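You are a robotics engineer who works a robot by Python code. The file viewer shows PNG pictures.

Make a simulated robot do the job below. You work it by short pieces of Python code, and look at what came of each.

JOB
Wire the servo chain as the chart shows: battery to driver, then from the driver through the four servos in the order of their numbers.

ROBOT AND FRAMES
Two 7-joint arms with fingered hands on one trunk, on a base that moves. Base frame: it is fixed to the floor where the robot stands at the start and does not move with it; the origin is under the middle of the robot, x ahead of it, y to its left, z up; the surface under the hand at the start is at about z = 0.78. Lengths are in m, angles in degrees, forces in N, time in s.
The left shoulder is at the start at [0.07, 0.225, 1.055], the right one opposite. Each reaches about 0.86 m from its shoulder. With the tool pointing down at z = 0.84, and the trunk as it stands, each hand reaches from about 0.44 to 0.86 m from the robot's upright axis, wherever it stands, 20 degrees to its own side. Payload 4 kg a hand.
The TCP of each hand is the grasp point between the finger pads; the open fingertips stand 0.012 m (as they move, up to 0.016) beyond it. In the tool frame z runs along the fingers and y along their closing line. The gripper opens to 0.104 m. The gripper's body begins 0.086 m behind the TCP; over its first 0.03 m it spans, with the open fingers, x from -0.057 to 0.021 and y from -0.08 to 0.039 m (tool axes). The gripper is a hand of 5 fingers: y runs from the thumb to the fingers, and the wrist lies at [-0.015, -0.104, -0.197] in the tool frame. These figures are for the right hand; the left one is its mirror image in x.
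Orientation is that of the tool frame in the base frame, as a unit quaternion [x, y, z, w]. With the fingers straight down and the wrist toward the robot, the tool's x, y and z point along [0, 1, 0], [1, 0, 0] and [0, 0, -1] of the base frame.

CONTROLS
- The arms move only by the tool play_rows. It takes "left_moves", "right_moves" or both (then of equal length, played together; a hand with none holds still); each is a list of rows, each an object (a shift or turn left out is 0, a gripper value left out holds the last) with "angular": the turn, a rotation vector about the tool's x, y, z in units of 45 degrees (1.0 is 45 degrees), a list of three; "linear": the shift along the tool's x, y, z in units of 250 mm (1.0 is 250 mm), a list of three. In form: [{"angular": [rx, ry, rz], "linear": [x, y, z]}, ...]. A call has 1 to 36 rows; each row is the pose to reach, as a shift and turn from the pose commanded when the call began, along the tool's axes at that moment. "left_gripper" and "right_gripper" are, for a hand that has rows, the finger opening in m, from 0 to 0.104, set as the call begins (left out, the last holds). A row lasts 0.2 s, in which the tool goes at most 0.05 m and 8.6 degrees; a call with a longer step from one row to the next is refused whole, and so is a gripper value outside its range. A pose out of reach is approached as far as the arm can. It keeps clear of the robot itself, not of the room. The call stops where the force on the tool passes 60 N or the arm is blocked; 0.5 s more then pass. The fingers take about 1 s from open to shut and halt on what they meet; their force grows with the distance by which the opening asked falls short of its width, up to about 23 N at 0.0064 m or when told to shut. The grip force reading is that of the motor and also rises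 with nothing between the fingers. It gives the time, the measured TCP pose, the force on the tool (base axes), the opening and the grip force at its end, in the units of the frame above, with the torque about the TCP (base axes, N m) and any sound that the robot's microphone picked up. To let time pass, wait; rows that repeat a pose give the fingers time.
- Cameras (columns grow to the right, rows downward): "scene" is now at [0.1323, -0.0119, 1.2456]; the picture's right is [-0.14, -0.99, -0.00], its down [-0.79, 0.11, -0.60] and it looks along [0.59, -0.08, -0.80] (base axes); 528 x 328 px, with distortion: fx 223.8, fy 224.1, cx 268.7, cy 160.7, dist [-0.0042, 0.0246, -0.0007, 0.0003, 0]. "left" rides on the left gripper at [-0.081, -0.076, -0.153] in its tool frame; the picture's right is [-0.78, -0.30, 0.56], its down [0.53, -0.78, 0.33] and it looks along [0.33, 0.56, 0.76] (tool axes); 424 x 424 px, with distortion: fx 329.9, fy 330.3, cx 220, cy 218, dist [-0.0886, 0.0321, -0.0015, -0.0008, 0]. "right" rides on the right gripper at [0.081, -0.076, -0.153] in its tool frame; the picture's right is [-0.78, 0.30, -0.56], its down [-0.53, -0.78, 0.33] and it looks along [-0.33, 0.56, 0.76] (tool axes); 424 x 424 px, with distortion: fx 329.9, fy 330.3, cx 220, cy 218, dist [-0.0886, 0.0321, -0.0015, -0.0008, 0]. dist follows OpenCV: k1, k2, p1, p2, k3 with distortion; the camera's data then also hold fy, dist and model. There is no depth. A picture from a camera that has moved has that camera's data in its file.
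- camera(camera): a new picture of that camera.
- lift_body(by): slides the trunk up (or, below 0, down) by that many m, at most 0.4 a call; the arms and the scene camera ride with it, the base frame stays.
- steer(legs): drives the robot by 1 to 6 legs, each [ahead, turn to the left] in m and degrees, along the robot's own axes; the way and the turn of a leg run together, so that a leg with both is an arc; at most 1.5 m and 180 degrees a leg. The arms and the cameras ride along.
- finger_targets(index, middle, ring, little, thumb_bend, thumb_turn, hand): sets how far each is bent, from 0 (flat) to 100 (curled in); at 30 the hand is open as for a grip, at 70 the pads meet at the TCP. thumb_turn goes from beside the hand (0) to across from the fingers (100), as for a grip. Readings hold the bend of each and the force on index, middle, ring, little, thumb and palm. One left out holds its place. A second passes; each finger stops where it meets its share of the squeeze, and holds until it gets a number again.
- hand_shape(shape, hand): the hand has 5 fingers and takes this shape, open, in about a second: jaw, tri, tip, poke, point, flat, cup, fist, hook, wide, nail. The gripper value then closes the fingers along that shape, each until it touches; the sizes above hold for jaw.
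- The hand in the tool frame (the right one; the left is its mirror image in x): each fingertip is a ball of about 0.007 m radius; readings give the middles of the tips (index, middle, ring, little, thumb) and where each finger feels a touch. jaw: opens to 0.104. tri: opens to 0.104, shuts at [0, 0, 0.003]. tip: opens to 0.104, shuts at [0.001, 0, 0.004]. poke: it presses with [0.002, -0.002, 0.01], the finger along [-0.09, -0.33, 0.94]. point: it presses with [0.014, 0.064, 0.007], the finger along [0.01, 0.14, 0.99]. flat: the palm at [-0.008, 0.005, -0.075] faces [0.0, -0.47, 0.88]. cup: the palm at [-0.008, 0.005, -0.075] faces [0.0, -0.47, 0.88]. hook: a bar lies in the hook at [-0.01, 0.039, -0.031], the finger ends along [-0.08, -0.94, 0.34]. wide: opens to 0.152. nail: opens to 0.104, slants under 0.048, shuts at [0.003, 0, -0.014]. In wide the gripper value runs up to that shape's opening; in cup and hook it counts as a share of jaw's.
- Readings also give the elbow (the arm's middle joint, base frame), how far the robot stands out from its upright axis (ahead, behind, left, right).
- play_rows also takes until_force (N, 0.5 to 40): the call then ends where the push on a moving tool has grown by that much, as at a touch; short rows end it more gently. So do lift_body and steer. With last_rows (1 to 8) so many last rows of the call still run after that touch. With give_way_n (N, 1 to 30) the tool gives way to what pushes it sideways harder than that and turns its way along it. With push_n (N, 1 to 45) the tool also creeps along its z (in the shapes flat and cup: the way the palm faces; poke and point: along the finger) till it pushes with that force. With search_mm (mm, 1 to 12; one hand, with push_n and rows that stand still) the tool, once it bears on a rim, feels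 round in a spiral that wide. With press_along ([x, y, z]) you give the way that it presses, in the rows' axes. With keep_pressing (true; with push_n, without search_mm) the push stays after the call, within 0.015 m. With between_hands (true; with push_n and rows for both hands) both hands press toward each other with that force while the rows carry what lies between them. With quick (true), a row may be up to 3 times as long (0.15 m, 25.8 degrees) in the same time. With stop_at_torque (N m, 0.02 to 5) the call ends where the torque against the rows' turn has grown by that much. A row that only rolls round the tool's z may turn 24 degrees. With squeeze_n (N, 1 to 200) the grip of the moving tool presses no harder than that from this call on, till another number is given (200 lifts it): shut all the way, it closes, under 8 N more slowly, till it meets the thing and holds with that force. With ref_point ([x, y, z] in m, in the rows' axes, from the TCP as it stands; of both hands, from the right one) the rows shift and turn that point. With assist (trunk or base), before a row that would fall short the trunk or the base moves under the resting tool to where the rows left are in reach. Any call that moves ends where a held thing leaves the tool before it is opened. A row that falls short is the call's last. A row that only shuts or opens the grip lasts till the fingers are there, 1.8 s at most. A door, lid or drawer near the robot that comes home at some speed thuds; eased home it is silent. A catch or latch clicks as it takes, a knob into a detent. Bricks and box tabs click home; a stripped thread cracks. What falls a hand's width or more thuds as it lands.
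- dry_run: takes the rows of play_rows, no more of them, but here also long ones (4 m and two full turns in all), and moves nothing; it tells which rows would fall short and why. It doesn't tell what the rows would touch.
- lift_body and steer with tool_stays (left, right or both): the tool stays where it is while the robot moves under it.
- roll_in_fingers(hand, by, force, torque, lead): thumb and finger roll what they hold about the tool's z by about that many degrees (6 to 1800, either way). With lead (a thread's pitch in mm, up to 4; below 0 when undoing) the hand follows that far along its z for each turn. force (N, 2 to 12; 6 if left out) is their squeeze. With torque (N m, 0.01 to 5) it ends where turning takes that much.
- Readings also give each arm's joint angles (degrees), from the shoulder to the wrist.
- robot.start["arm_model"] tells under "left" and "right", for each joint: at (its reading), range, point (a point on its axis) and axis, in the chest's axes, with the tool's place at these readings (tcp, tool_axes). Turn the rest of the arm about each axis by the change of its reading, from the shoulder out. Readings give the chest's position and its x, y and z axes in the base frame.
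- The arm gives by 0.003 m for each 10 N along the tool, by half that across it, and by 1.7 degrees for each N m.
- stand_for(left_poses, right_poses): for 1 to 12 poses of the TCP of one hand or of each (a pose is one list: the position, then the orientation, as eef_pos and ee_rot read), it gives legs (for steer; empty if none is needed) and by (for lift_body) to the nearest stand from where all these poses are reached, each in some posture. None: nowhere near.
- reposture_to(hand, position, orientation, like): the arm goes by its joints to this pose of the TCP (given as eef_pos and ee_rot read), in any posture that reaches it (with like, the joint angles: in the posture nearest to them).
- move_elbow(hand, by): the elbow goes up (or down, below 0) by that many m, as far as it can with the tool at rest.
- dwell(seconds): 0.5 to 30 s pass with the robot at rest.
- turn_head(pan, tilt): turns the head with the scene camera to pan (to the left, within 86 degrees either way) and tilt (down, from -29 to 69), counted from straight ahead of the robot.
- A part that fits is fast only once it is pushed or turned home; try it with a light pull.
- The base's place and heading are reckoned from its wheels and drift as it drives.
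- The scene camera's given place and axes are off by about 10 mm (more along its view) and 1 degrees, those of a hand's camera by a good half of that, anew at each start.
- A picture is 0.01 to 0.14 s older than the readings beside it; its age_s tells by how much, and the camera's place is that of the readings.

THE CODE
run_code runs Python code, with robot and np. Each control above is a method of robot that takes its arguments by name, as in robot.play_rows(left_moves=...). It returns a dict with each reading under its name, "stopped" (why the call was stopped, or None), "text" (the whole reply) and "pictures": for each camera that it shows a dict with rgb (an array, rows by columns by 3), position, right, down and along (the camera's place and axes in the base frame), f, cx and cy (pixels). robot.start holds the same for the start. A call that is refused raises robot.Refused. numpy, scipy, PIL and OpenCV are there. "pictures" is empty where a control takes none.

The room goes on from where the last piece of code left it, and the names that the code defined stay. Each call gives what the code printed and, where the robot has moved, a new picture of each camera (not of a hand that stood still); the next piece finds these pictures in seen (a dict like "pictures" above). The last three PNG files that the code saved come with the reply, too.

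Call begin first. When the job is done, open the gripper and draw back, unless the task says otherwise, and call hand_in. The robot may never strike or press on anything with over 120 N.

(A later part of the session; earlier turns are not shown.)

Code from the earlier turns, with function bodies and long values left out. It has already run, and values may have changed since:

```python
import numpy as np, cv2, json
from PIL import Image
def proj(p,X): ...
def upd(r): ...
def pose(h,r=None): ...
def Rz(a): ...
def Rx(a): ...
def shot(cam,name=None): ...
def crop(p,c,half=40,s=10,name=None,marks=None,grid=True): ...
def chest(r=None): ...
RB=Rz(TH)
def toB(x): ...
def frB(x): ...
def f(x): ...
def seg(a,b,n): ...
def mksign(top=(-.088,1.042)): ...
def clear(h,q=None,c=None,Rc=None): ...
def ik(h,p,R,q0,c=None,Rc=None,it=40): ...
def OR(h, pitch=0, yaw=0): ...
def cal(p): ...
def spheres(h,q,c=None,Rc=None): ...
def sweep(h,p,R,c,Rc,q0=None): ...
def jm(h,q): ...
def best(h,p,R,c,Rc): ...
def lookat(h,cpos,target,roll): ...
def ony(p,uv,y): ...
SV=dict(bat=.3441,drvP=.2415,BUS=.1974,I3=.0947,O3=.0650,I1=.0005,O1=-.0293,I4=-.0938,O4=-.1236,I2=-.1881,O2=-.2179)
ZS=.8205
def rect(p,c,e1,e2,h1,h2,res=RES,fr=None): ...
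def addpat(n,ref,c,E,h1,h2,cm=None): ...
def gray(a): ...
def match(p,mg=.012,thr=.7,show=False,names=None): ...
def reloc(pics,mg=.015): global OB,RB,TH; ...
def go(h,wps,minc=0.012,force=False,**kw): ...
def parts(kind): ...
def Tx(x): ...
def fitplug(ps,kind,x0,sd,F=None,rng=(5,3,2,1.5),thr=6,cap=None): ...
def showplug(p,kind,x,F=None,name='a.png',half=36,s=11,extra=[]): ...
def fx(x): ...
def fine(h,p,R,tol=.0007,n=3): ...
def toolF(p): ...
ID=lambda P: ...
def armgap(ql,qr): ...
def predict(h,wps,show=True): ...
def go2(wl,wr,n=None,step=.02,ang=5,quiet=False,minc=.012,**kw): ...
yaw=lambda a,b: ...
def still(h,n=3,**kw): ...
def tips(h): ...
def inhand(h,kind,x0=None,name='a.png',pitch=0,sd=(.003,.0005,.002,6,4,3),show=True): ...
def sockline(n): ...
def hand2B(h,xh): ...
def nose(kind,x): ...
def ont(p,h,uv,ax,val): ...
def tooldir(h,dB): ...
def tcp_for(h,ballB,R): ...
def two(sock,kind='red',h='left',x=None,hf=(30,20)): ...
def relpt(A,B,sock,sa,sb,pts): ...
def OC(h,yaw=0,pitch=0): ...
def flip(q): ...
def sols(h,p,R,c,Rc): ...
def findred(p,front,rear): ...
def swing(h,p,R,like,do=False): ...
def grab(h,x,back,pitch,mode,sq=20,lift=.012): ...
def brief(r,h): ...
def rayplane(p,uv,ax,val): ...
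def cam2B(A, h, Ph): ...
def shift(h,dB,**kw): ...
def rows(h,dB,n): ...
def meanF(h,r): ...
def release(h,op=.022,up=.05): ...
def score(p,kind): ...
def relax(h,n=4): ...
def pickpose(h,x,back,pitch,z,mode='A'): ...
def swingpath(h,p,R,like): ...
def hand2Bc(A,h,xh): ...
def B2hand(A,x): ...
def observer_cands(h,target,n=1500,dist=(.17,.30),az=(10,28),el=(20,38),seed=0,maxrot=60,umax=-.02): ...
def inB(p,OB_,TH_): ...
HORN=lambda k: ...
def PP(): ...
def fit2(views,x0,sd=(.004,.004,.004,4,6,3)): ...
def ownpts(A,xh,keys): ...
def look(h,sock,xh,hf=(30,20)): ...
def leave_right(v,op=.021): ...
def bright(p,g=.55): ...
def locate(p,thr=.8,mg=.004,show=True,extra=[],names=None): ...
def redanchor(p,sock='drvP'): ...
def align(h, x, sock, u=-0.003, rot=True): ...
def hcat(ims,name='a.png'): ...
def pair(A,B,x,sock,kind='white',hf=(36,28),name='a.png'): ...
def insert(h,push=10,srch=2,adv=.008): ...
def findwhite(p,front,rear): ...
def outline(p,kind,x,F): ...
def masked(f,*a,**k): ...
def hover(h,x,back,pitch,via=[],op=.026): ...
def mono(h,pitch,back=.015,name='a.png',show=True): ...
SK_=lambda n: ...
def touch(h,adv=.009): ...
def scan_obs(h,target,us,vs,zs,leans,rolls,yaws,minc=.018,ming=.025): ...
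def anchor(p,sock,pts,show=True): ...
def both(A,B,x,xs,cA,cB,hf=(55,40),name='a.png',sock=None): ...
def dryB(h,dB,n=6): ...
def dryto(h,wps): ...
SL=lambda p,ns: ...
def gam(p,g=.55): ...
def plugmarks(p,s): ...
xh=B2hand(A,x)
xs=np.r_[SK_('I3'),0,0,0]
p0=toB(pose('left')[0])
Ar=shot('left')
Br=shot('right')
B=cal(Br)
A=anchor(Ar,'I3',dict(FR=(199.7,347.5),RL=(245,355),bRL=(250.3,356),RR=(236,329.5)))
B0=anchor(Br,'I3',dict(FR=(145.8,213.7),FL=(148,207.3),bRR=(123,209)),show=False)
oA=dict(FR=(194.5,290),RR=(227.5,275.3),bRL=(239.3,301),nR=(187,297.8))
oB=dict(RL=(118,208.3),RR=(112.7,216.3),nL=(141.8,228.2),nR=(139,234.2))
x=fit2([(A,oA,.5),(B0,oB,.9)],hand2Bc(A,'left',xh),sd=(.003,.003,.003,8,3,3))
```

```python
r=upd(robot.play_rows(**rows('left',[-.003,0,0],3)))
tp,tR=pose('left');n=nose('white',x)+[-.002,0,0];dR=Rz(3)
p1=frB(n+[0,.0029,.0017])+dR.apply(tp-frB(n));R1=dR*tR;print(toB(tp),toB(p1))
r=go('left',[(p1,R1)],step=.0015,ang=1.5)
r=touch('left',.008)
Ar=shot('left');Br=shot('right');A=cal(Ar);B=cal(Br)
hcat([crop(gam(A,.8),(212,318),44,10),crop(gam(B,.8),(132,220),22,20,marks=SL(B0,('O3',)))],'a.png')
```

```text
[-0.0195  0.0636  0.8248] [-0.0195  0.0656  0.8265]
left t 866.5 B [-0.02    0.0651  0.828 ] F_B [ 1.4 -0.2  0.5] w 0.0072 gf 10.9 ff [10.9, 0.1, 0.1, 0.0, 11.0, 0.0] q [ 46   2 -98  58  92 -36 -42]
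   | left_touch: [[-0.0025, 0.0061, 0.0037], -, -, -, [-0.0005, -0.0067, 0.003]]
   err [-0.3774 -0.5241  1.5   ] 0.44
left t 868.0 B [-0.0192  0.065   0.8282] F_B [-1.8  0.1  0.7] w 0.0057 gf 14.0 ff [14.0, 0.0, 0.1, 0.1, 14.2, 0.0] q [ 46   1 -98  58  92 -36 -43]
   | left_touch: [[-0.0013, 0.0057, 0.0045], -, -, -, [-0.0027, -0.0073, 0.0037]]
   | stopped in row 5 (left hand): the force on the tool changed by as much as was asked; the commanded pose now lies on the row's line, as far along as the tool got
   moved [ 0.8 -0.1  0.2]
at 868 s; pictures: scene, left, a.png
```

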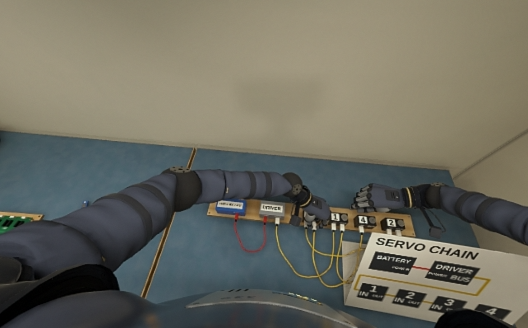

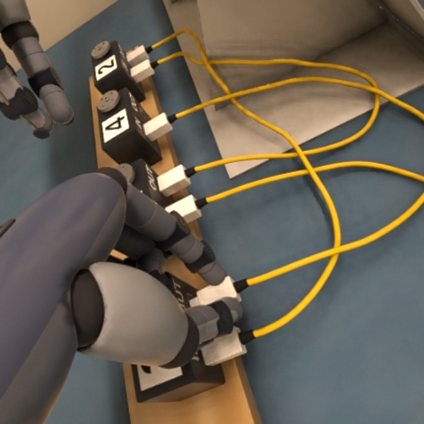

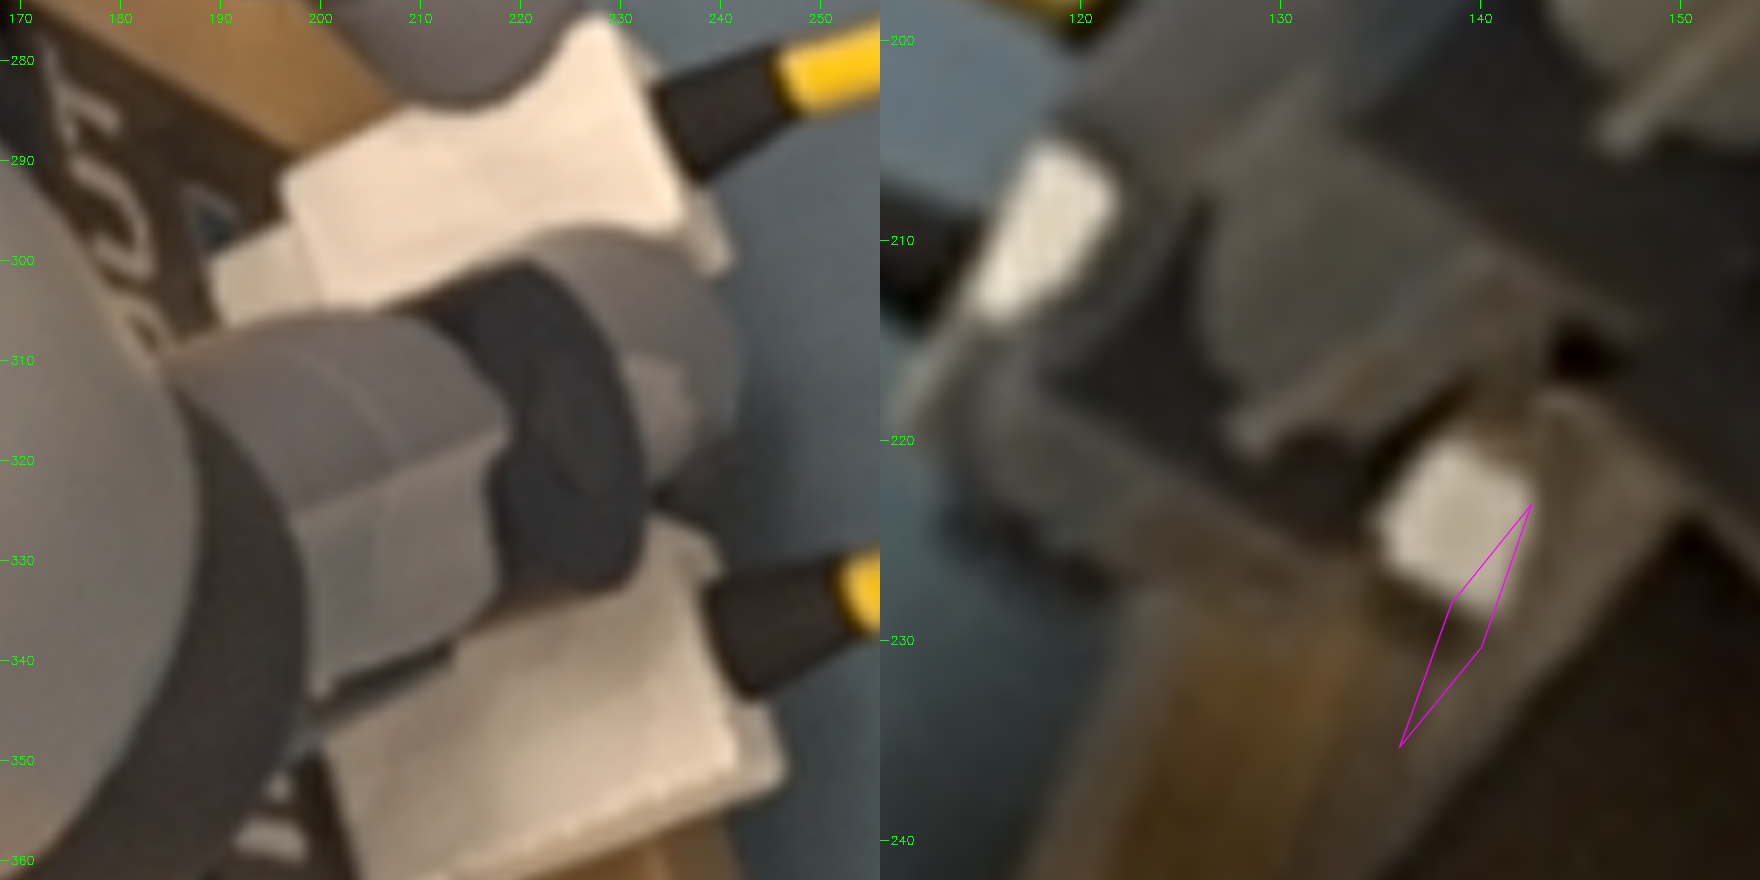

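```python
r=upd(robot.play_rows(**rows('left',[-.002,-.0018,-.0004],4)));brief(r,'left')
Ar=shot('left');Br=shot('right');A=cal(Ar);B=cal(Br)
hcat([crop(gam(A,.8),(212,318),44,10),crop(gam(B,.8),(132,220),22,20,marks=SL(B0,('O3',)))],'a.png')
```

```text
left t 869.1 B [-0.0209  0.0636  0.8267] F_B [-0.5 -1.2 -0.6] w 0.0066 gf 10.5 ff [10.6, 0.1, 0.1, 0.1, 10.8, 0.1] q [ 46   1 -98  58  92 -36 -43]
   | left_touch: [[-0.0014, 0.0049, 0.0038], -, -, -, [-0.0008, -0.0081, 0.0038]]
at 869 s; pictures: scene, a.png
```

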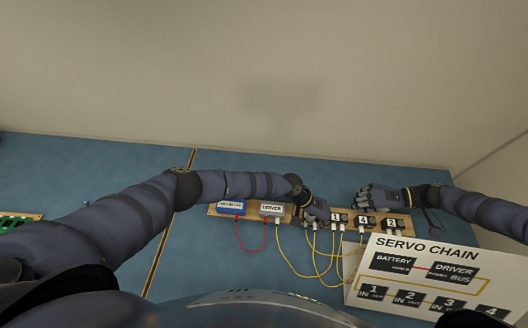

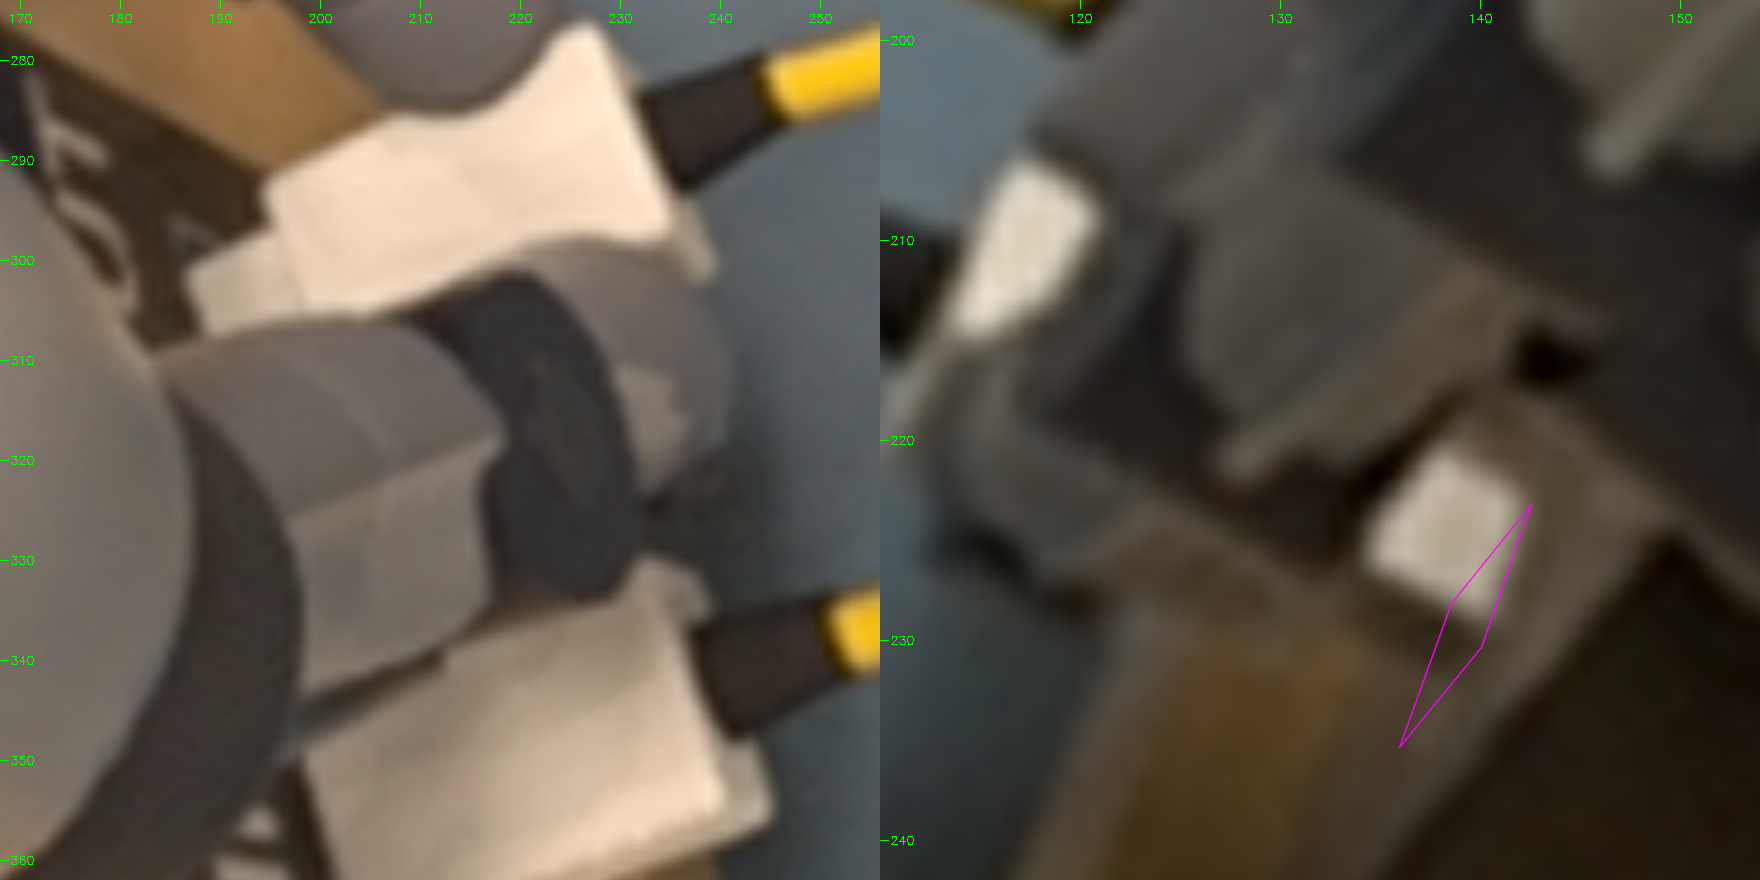

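```python
P=PP()
A=locate(Ar,names=['none'],extra=[('c',SK_('O3')+[0,-.0063,.0036],np.array([184.7,295.3]))]*2+[(k,P[k]+SK_('I3'),np.array(v)) for k,v in dict(RL=(240.5,354.3),bRL=(245.3,355.5),FR=(197.7,348.5)).items()])
B0=anchor(Br,'I3',dict(FR=(145.8,213.7),FL=(148,207.3),bRR=(123,209)),show=False)
oA=dict(FR=(194,292),RR=(227,275.8),bRL=(240,301),nR=(186.2,301))
oB=dict(RL=(116.7,205.4),RR=(113.3,215),nL=(142.2,223),nR=(140.7,229.7))
x=fit2([(A,oA,.5),(B0,oB,.9)],hand2Bc(A,'left',xh),sd=(.003,.003,.003,8,3,3));print(fx(x),nose('white',x)*1000,nose('white',hand2Bc(A,'left',xh))*1000)
```

```text
loc [ 0.  -0.3 -0.6] [0.03 0.01 0.  ] res [ 0.1  0.3  0.1  0.3 -0.  -0.1  0.4  0.1 -1.1 -4.8]
  res [-0.   0.5  0.1 -0.2 -0.1 -0.  -0.  -0.2  0.   0.8  0.  -0.8  0.   0.3 -0.2 -0.2]
pos [ -6.5  66.5 820.7] ypr [ 2.8 -2.3  2.3] [  0.2585  66.8314 820.9313] [  0.1838  65.8234 818.8349]
at 869 s; pictures: none, as the robot has not moved
```

```python
r=upd(robot.play_rows(**rows('left',[-.0015,-.0017,0],4)));brief(r,'left')
Ar=shot('left');Br=shot('right');A=cal(Ar);B=cal(Br)
hcat([crop(gam(A,.8),(212,318),44,10),crop(gam(B,.8),(132,220),22,20,marks=SL(B0,('O3',)))],'a.png')
```

```text
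left t 870.4 B [-0.0203  0.0622  0.8262] F_B [ 0.2 -0.2 -0.1] w 0.0073 gf 10.6 ff [10.9, 0.0, 0.0, 0.0, 10.9, 0.0] q [ 46   1 -98  58  91 -36 -42]
   | left_touch: [[-0.0011, 0.0063, 0.0047], -, -, -, [-0.0004, -0.0081, 0.003]]
at 870 s; pictures: scene, a.png
```

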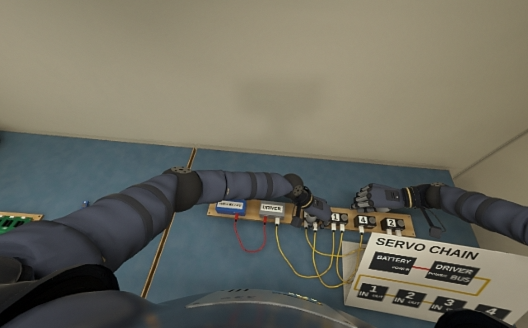

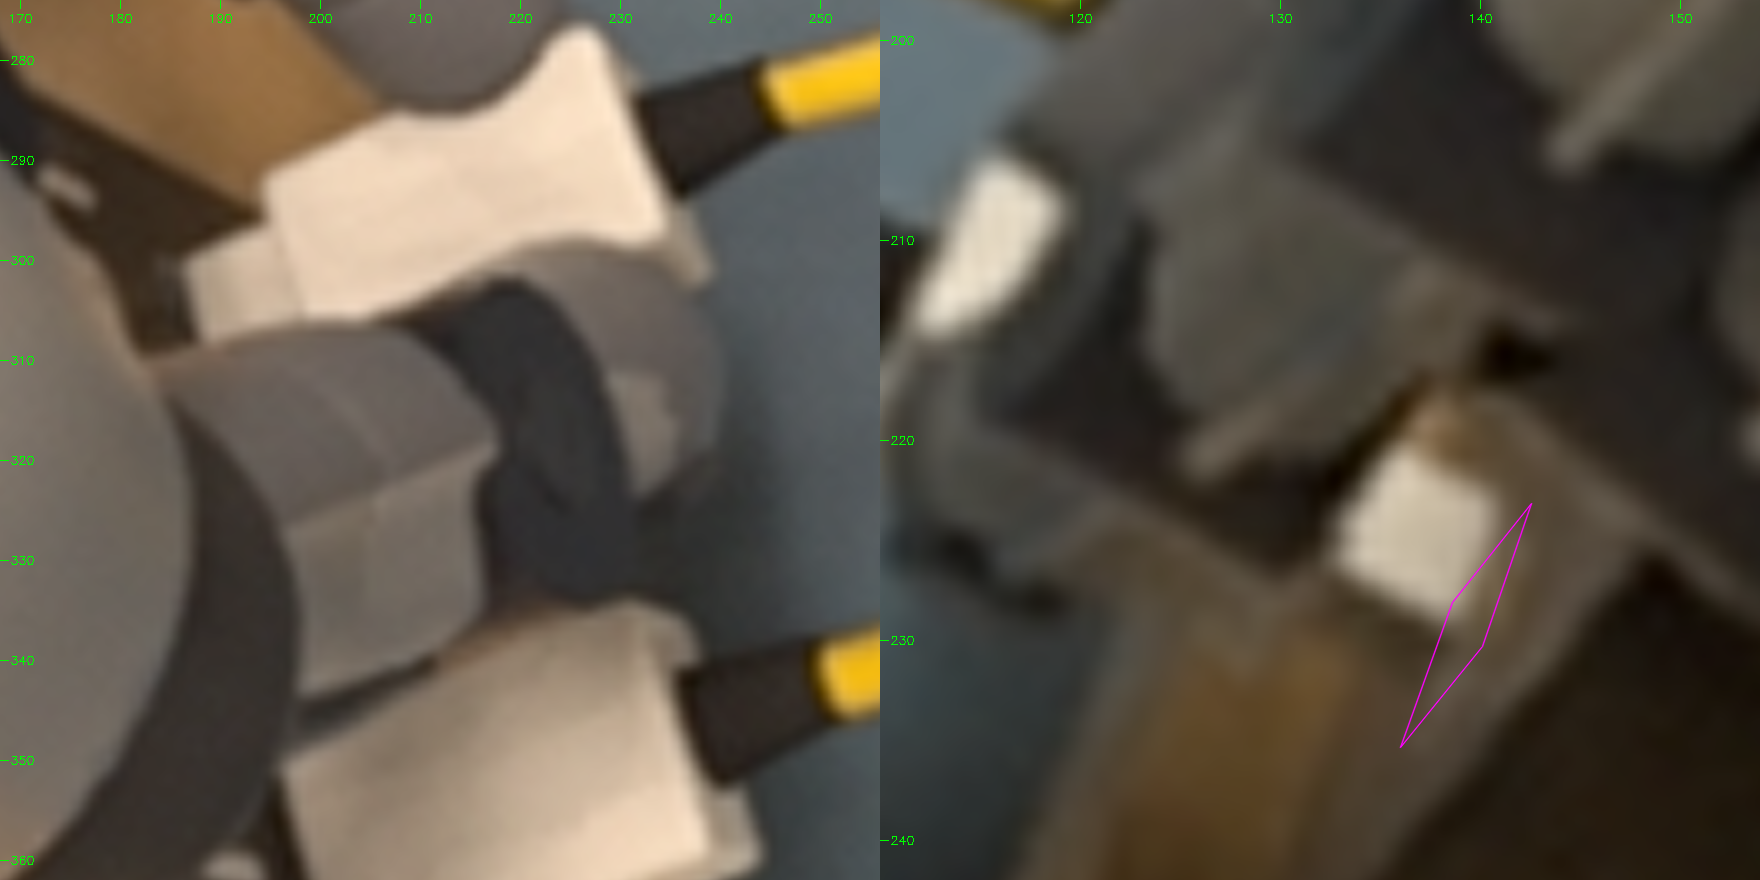

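```python
p0=toB(pose('left')[0])
r=touch('left',.007)
r=still('left',8,push_n=7,press_along=tooldir('left',[1,0,0]));brief(r,'left');print('   moved',((toB(pose('left')[0])-p0)*1000).round(1))
Ar=shot('left');Br=shot('right');A=cal(Ar);B=cal(Br)
hcat([crop(gam(A,.8),(212,318),44,10),crop(gam(B,.8),(132,220),22,20,marks=SL(B0,('O3',)))],'a.png')
```

```text
left t 872.3 B [-0.0192  0.0618  0.827 ] F_B [-0.6  1.   0.6] w 0.0068 gf 14.8 ff [14.0, 0.0, 0.0, 0.0, 14.9, 0.0] q [ 46   1 -97  57  92 -36 -43]
   | left_touch: [[-0.0023, 0.0064, 0.0035], -, -, -, [-0.0011, -0.0084, 0.0031]]
   | stopped in row 7 (left hand): the force on the tool changed by as much as was asked; the commanded pose now lies on the row's line, as far along as the tool got
   moved [ 1.1 -0.4  0.8]
left t 874.1 B [-0.0172  0.0611  0.826 ] F_B [-6.6  1.7  0.5] w 0.0066 gf 22.6 ff [21.4, 0.0, 0.0, 0.1, 22.3, 0.0] q [ 46   0 -97  56  93 -37 -44]
   | left_mean force: [-5.57, -0.17, 0.33]
   | left_touch: [[-0.0016, 0.0056, 0.004], -, -, -, [-0.0022, -0.0083, 0.003]]
   moved [ 3.1 -1.1 -0.2]
at 874 s; pictures: scene, left, a.png
```

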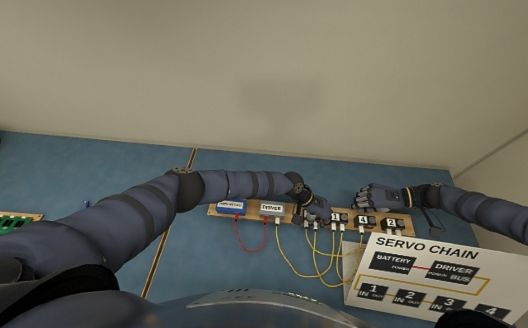

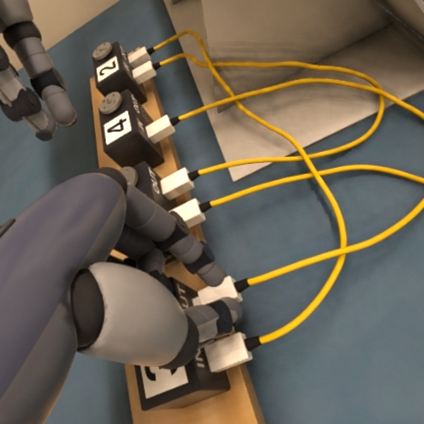

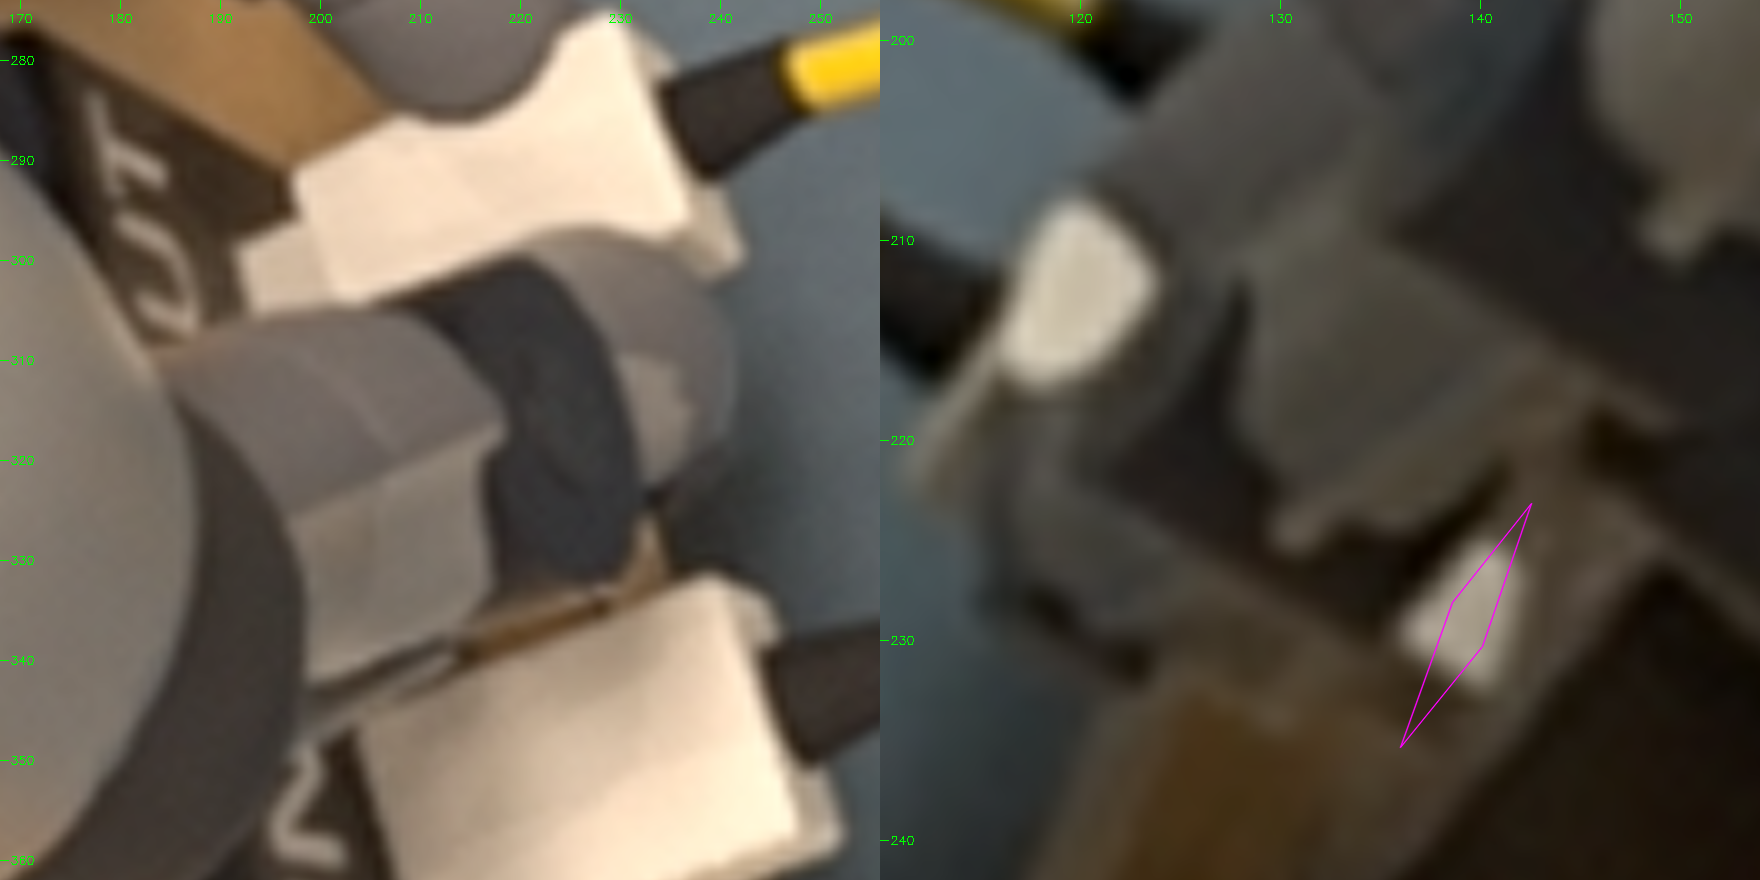

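```python
p0=toB(pose('left')[0])
v=np.array(tooldir('left',[0,.0016,0]))/.25
rws=[{'linear':(v*min(k,3)/3).tolist()} for k in range(1,15)]
r=upd(robot.play_rows(left_moves=rws,push_n=13,press_along=tooldir('left',[1,0,0])));brief(r,'left');print('   moved',((toB(pose('left')[0])-p0)*1000).round(1))
print([l for l in r['text'].split('\n') if 'heard' in l or 'left_torque' in l]);tips('left')
Ar=shot('left');Br=shot('right');A=cal(Ar);B=cal(Br)
hcat([crop(gam(A,.8),(220,318),44,10),crop(gam(B,.8),(132,220),22,20,marks=SL(B0,('O3',)))],'a.png')
```

```text
left t 877.2 B [-0.009   0.0608  0.828 ] F_B [-14.3   0.6  -0.1] w 0.0066 gf 23.1 ff [22.8, 0.1, 0.0, 0.1, 23.5, 0.0] q [ 46   0 -95  54  94 -38 -47]
   | left_mean force: [-10.93, -1.72, 0.71]
   | left_touch: [[-0.0007, 0.0057, 0.0045], -, -, -, [-0.0024, -0.0074, 0.0033]]
   | heard: snap
   moved [ 8.1 -0.3  2. ]
['left_torque: [-0.02, 0.04, -0.04]', 'heard: snap']
   tips [-0.0009, 0.0099, 0.0038] [-0.0018, -0.0128, 0.0026] bend [68.0, 100.0, 100.0, 100.0, 67.0, 100.0]
at 877 s; pictures: scene, left, a.png
```

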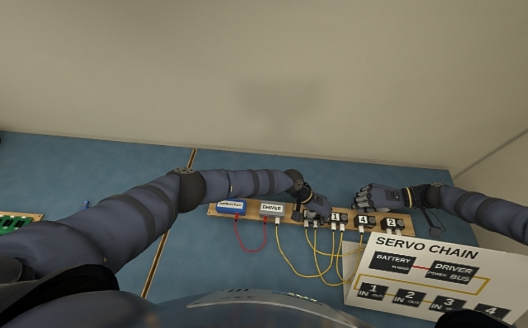

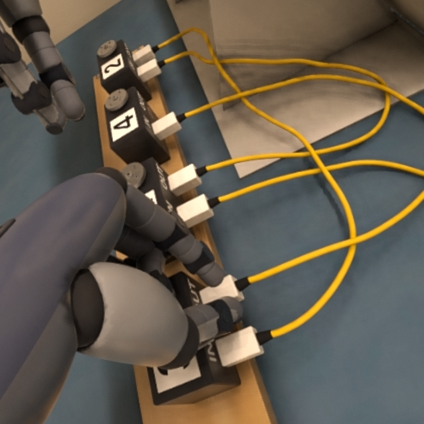

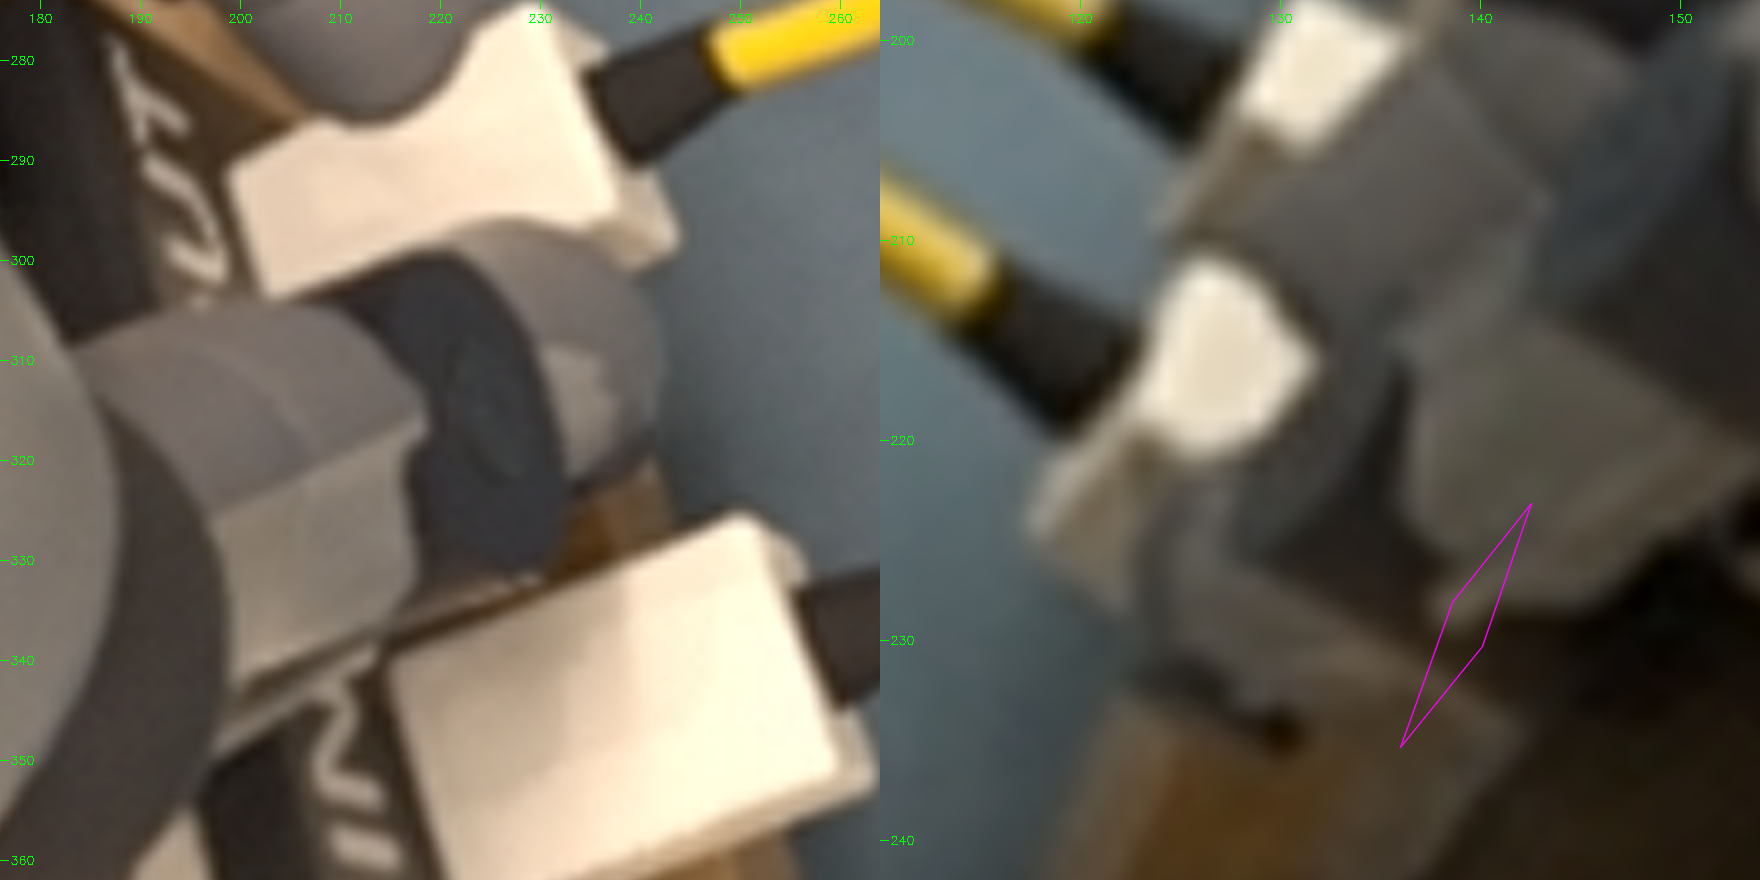

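```python
release('left',op=.018,up=.08)
r=go('right',[(frB([.03,-.06,.94]),RB*Rx(15)*RB.inv()*OR('right',10,0)),(frB([.02,-.10,1.0]),OR('right',21,0))],step=.02,ang=5)
r=go('left',[(frB([-.04,.2,.95]),OR('left',10,5))],step=.025,ang=6)
A=cal(shot('left'));B=cal(shot('right'))
Image.fromarray(np.hstack([A['rgb'],B['rgb']])).resize((1696,848),Image.LANCZOS).save('a.png')
```

```text
F [-1.8 -0.1 -2.2] [-0.0126  0.0637  0.8254]
left t 884.5 B [-0.0148  0.0624  0.8282] F_B [ 0.9 -2.2  0.6] w 0.0178 gf 0.1 ff [0.1, 0.1, 0.1, 0.1, 3.0, 0.1] q [ 46   0 -96  56  92 -37 -44]
   | left_mean force: [0.44, -1.2, 0.15]
   | left_touch: [-, -, -, -, [0.0027, -0.0266, 0.0032]]
right t 889.7 B [ 0.0213 -0.0999  0.9995] F_B [-0.8  0.   0.9] w 0.0169 gf 0.0 ff [0.0, 0.1, 0.0, 0.0, 0.0, 0.1] q [  81   59 -119   83  -42   63   97]
   err [ 1.2653  0.2881 -0.4875] 0.24
left t 891.3 B [-0.0405  0.1986  0.9498] F_B [-0.9  0.1  0.7] w 0.0178 gf 0.0 ff [0.0, 0.1, 0.0, 0.0, 0.1, 0.0] q [  58   33 -100  104   76  -37  -15]
   err [-0.3278 -1.4559 -0.1875] 0.42
at 891 s; pictures: scene, right, left, a.png
```

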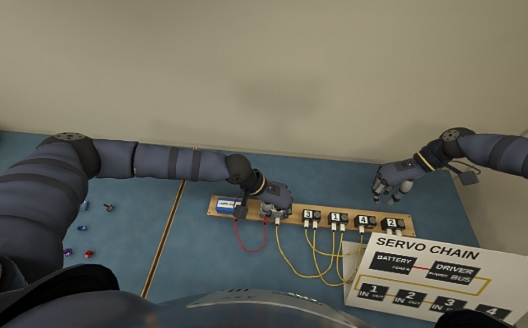

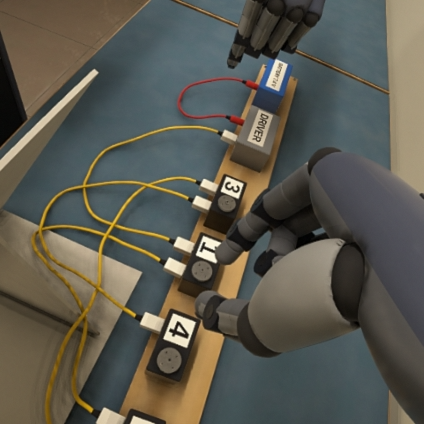

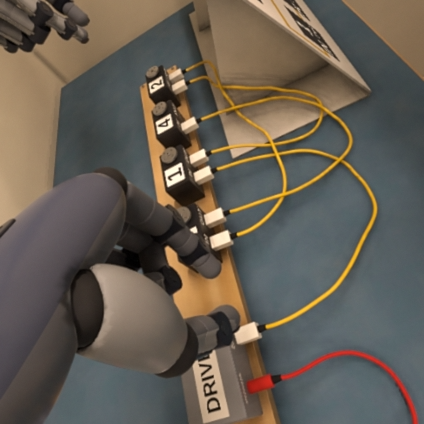

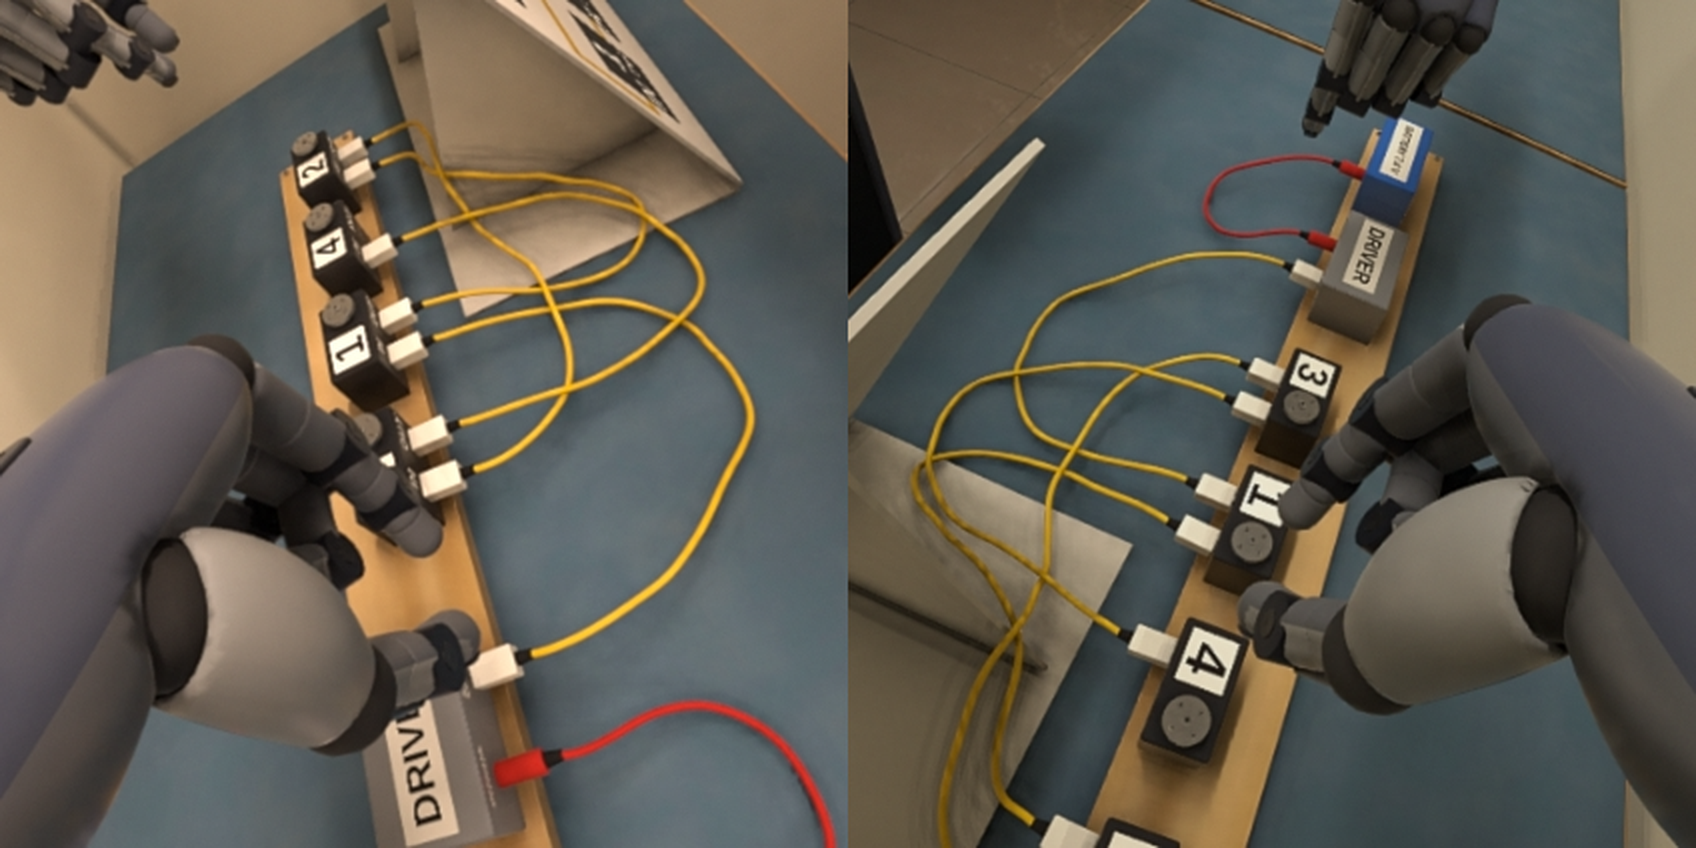

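```python
def zoom(p,names,hf=22,s=9):
    return [crop(gam(p,.8),proj(p,frB([-.006,SV[n],ZS+.003]))[0],hf,s,grid=False) for n in names]
def label(ims,names):
    for im,n in zip(ims,names): cv2.putText(im,n,(8,26),0,.9,(255,0,255),2)
    return ims
tiles=[]
r=go('right',[(frB([.0,-.14,.99]),OR('right',21,0)),(frB([.0,-.30,.96]),OR('right',21,0))],step=.02,quiet=True) if False else None
for v,names in ((-.27,['O2','I2']),(-.19,['I4']),(-.10,['O1','I1']),(-.01,['O3','I3'])):
    try:
        go('right',[(frB([.015,v,.95]),OR('right',21,0))],step=.02,quiet=True,minc=.03)
    except RuntimeError as e: print(v,e)
    p=cal(shot('right'));tiles+=label(zoom(p,names,hf=24,s=8),names)
r=go('left',[(frB([-.01,.40,.96]),OR('left',14,10))],step=.03,quiet=True)
p=cal(shot('left'));tiles+=label(zoom(p,['BUS','drvP'],hf=24,s=8),['BUS','drvP'])
r=go('left',[(frB([-.01,.48,.96]),OR('left',14,10))],step=.03,quiet=True)
p=cal(shot('left'));tiles+=label(zoom(p,['bat'],hf=24,s=8),['bat'])
Image.fromarray(np.vstack([np.hstack(tiles[:5]),np.hstack(tiles[5:])])).save('a.png')
```

```text
at 901 s; pictures: scene, right, left, a.png
```

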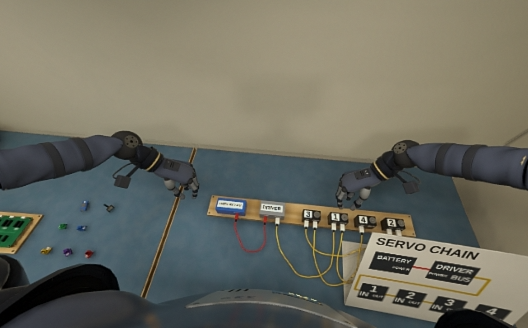

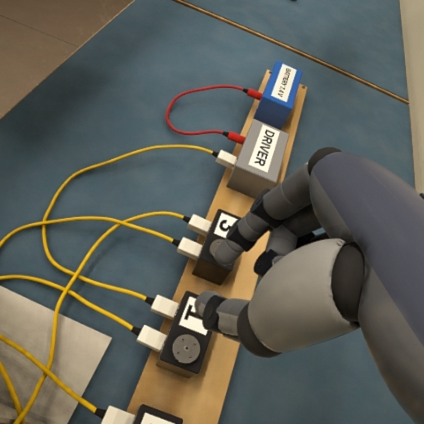

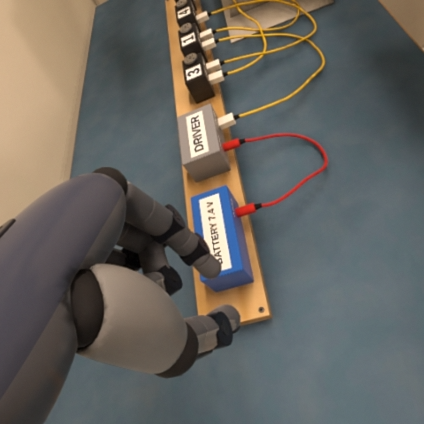

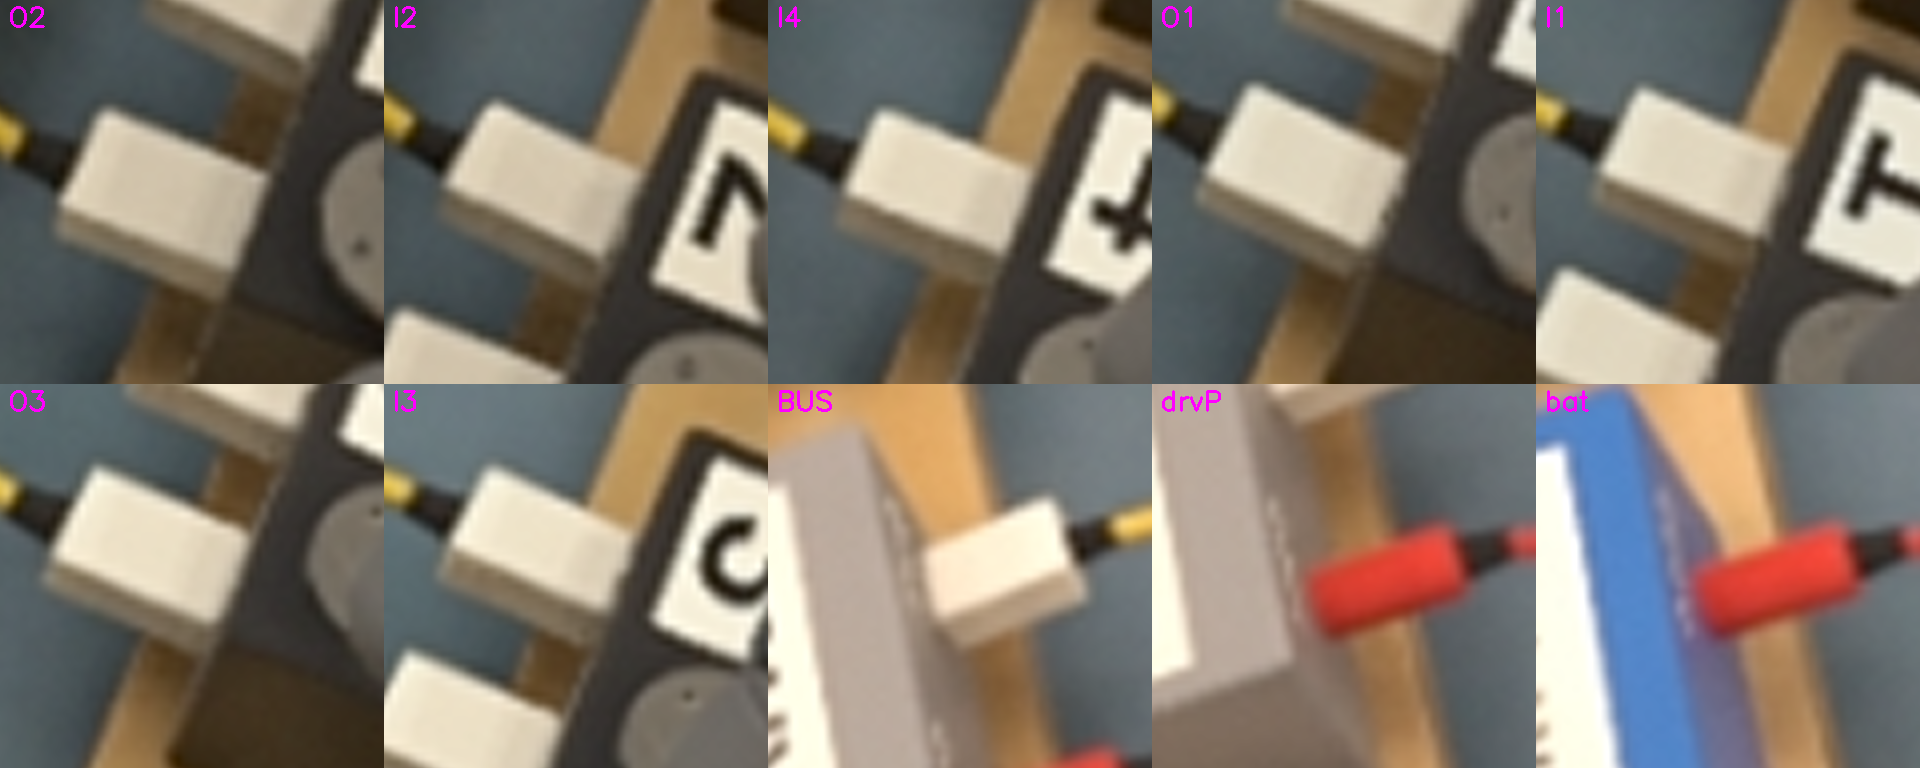

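```python
r=go('left',[(frB([-.02,.48,1.04]),OR('left',14,10))],step=.02,quiet=True)
r=go('right',[(frB([.0,.13,1.06]),OR('right',21,0))],step=.02,quiet=True)
r=upd(robot.play_rows(left_moves=[{}]*5,right_moves=[{}]*5,left_gripper=.08,right_gripper=.08));brief(r,'left');brief(r,'right')
c,Rc=chest()
print([[min(clear(h,None,c-RB.apply([b,0,0]),Rc).values()) for h in ('left','right')] for b in (0,.05,.1,.15,.2)])
r=upd(robot.steer(legs=[[-.2,0]]));brief(r,'left');brief(r,'right');print(r['stopped'])
r=upd(robot.dwell(seconds=2));print([l for l in r['text'].split('\n') if 'heard' in l])
S=shot('scene');im=Image.fromarray(S['rgb']).crop((180,90,528,300));im.resize((im.width*5,im.height*5),Image.LANCZOS).save('a.png')
```

```text
left t 906.5 B [-0.022   0.4783  1.0411] F_B [-1.  -0.1 -0.8] w 0.0823 gf 0.0 ff [0.0, 0.0, 0.1, 0.0, 0.1, 0.1] q [ 62  74 -89 107 117 -56 -61]
   | left_mean force: [0.17, 0.23, -0.01]
right t 906.5 B [0.0002 0.1291 1.0606] F_B [-0.1 -0.1  0.1] w 0.0774 gf 0.0 ff [0.1, 0.0, 0.0, 0.0, 0.0, 0.0] q [  93   37 -124  103  -44   40  129]
   | right_mean force: [0.04, -0.02, 0.09]
[[0.396, 0.161], [0.396, 0.137], [0.396, 0.127], [0.396, 0.134], [0.396, 0.142]]
left t 908.7 B [-0.2273  0.4753  1.04  ] F_B [-0.3  0.4 -0.5] w 0.0823 gf 0.1 ff [0.0, 0.0, 0.1, 0.0, 0.0, 0.1] q [ 62  74 -89 107 117 -56 -61]
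right t 908.7 B [-0.205   0.128   1.0602] F_B [-0.1  0.3 -0.3] w 0.0774 gf 0.0 ff [0.0, 0.0, 0.0, 0.0, 0.0, 0.0] q [  93   37 -124  103  -44   40  129]
None
[]
at 911 s; pictures: scene, right, left, a.png
```

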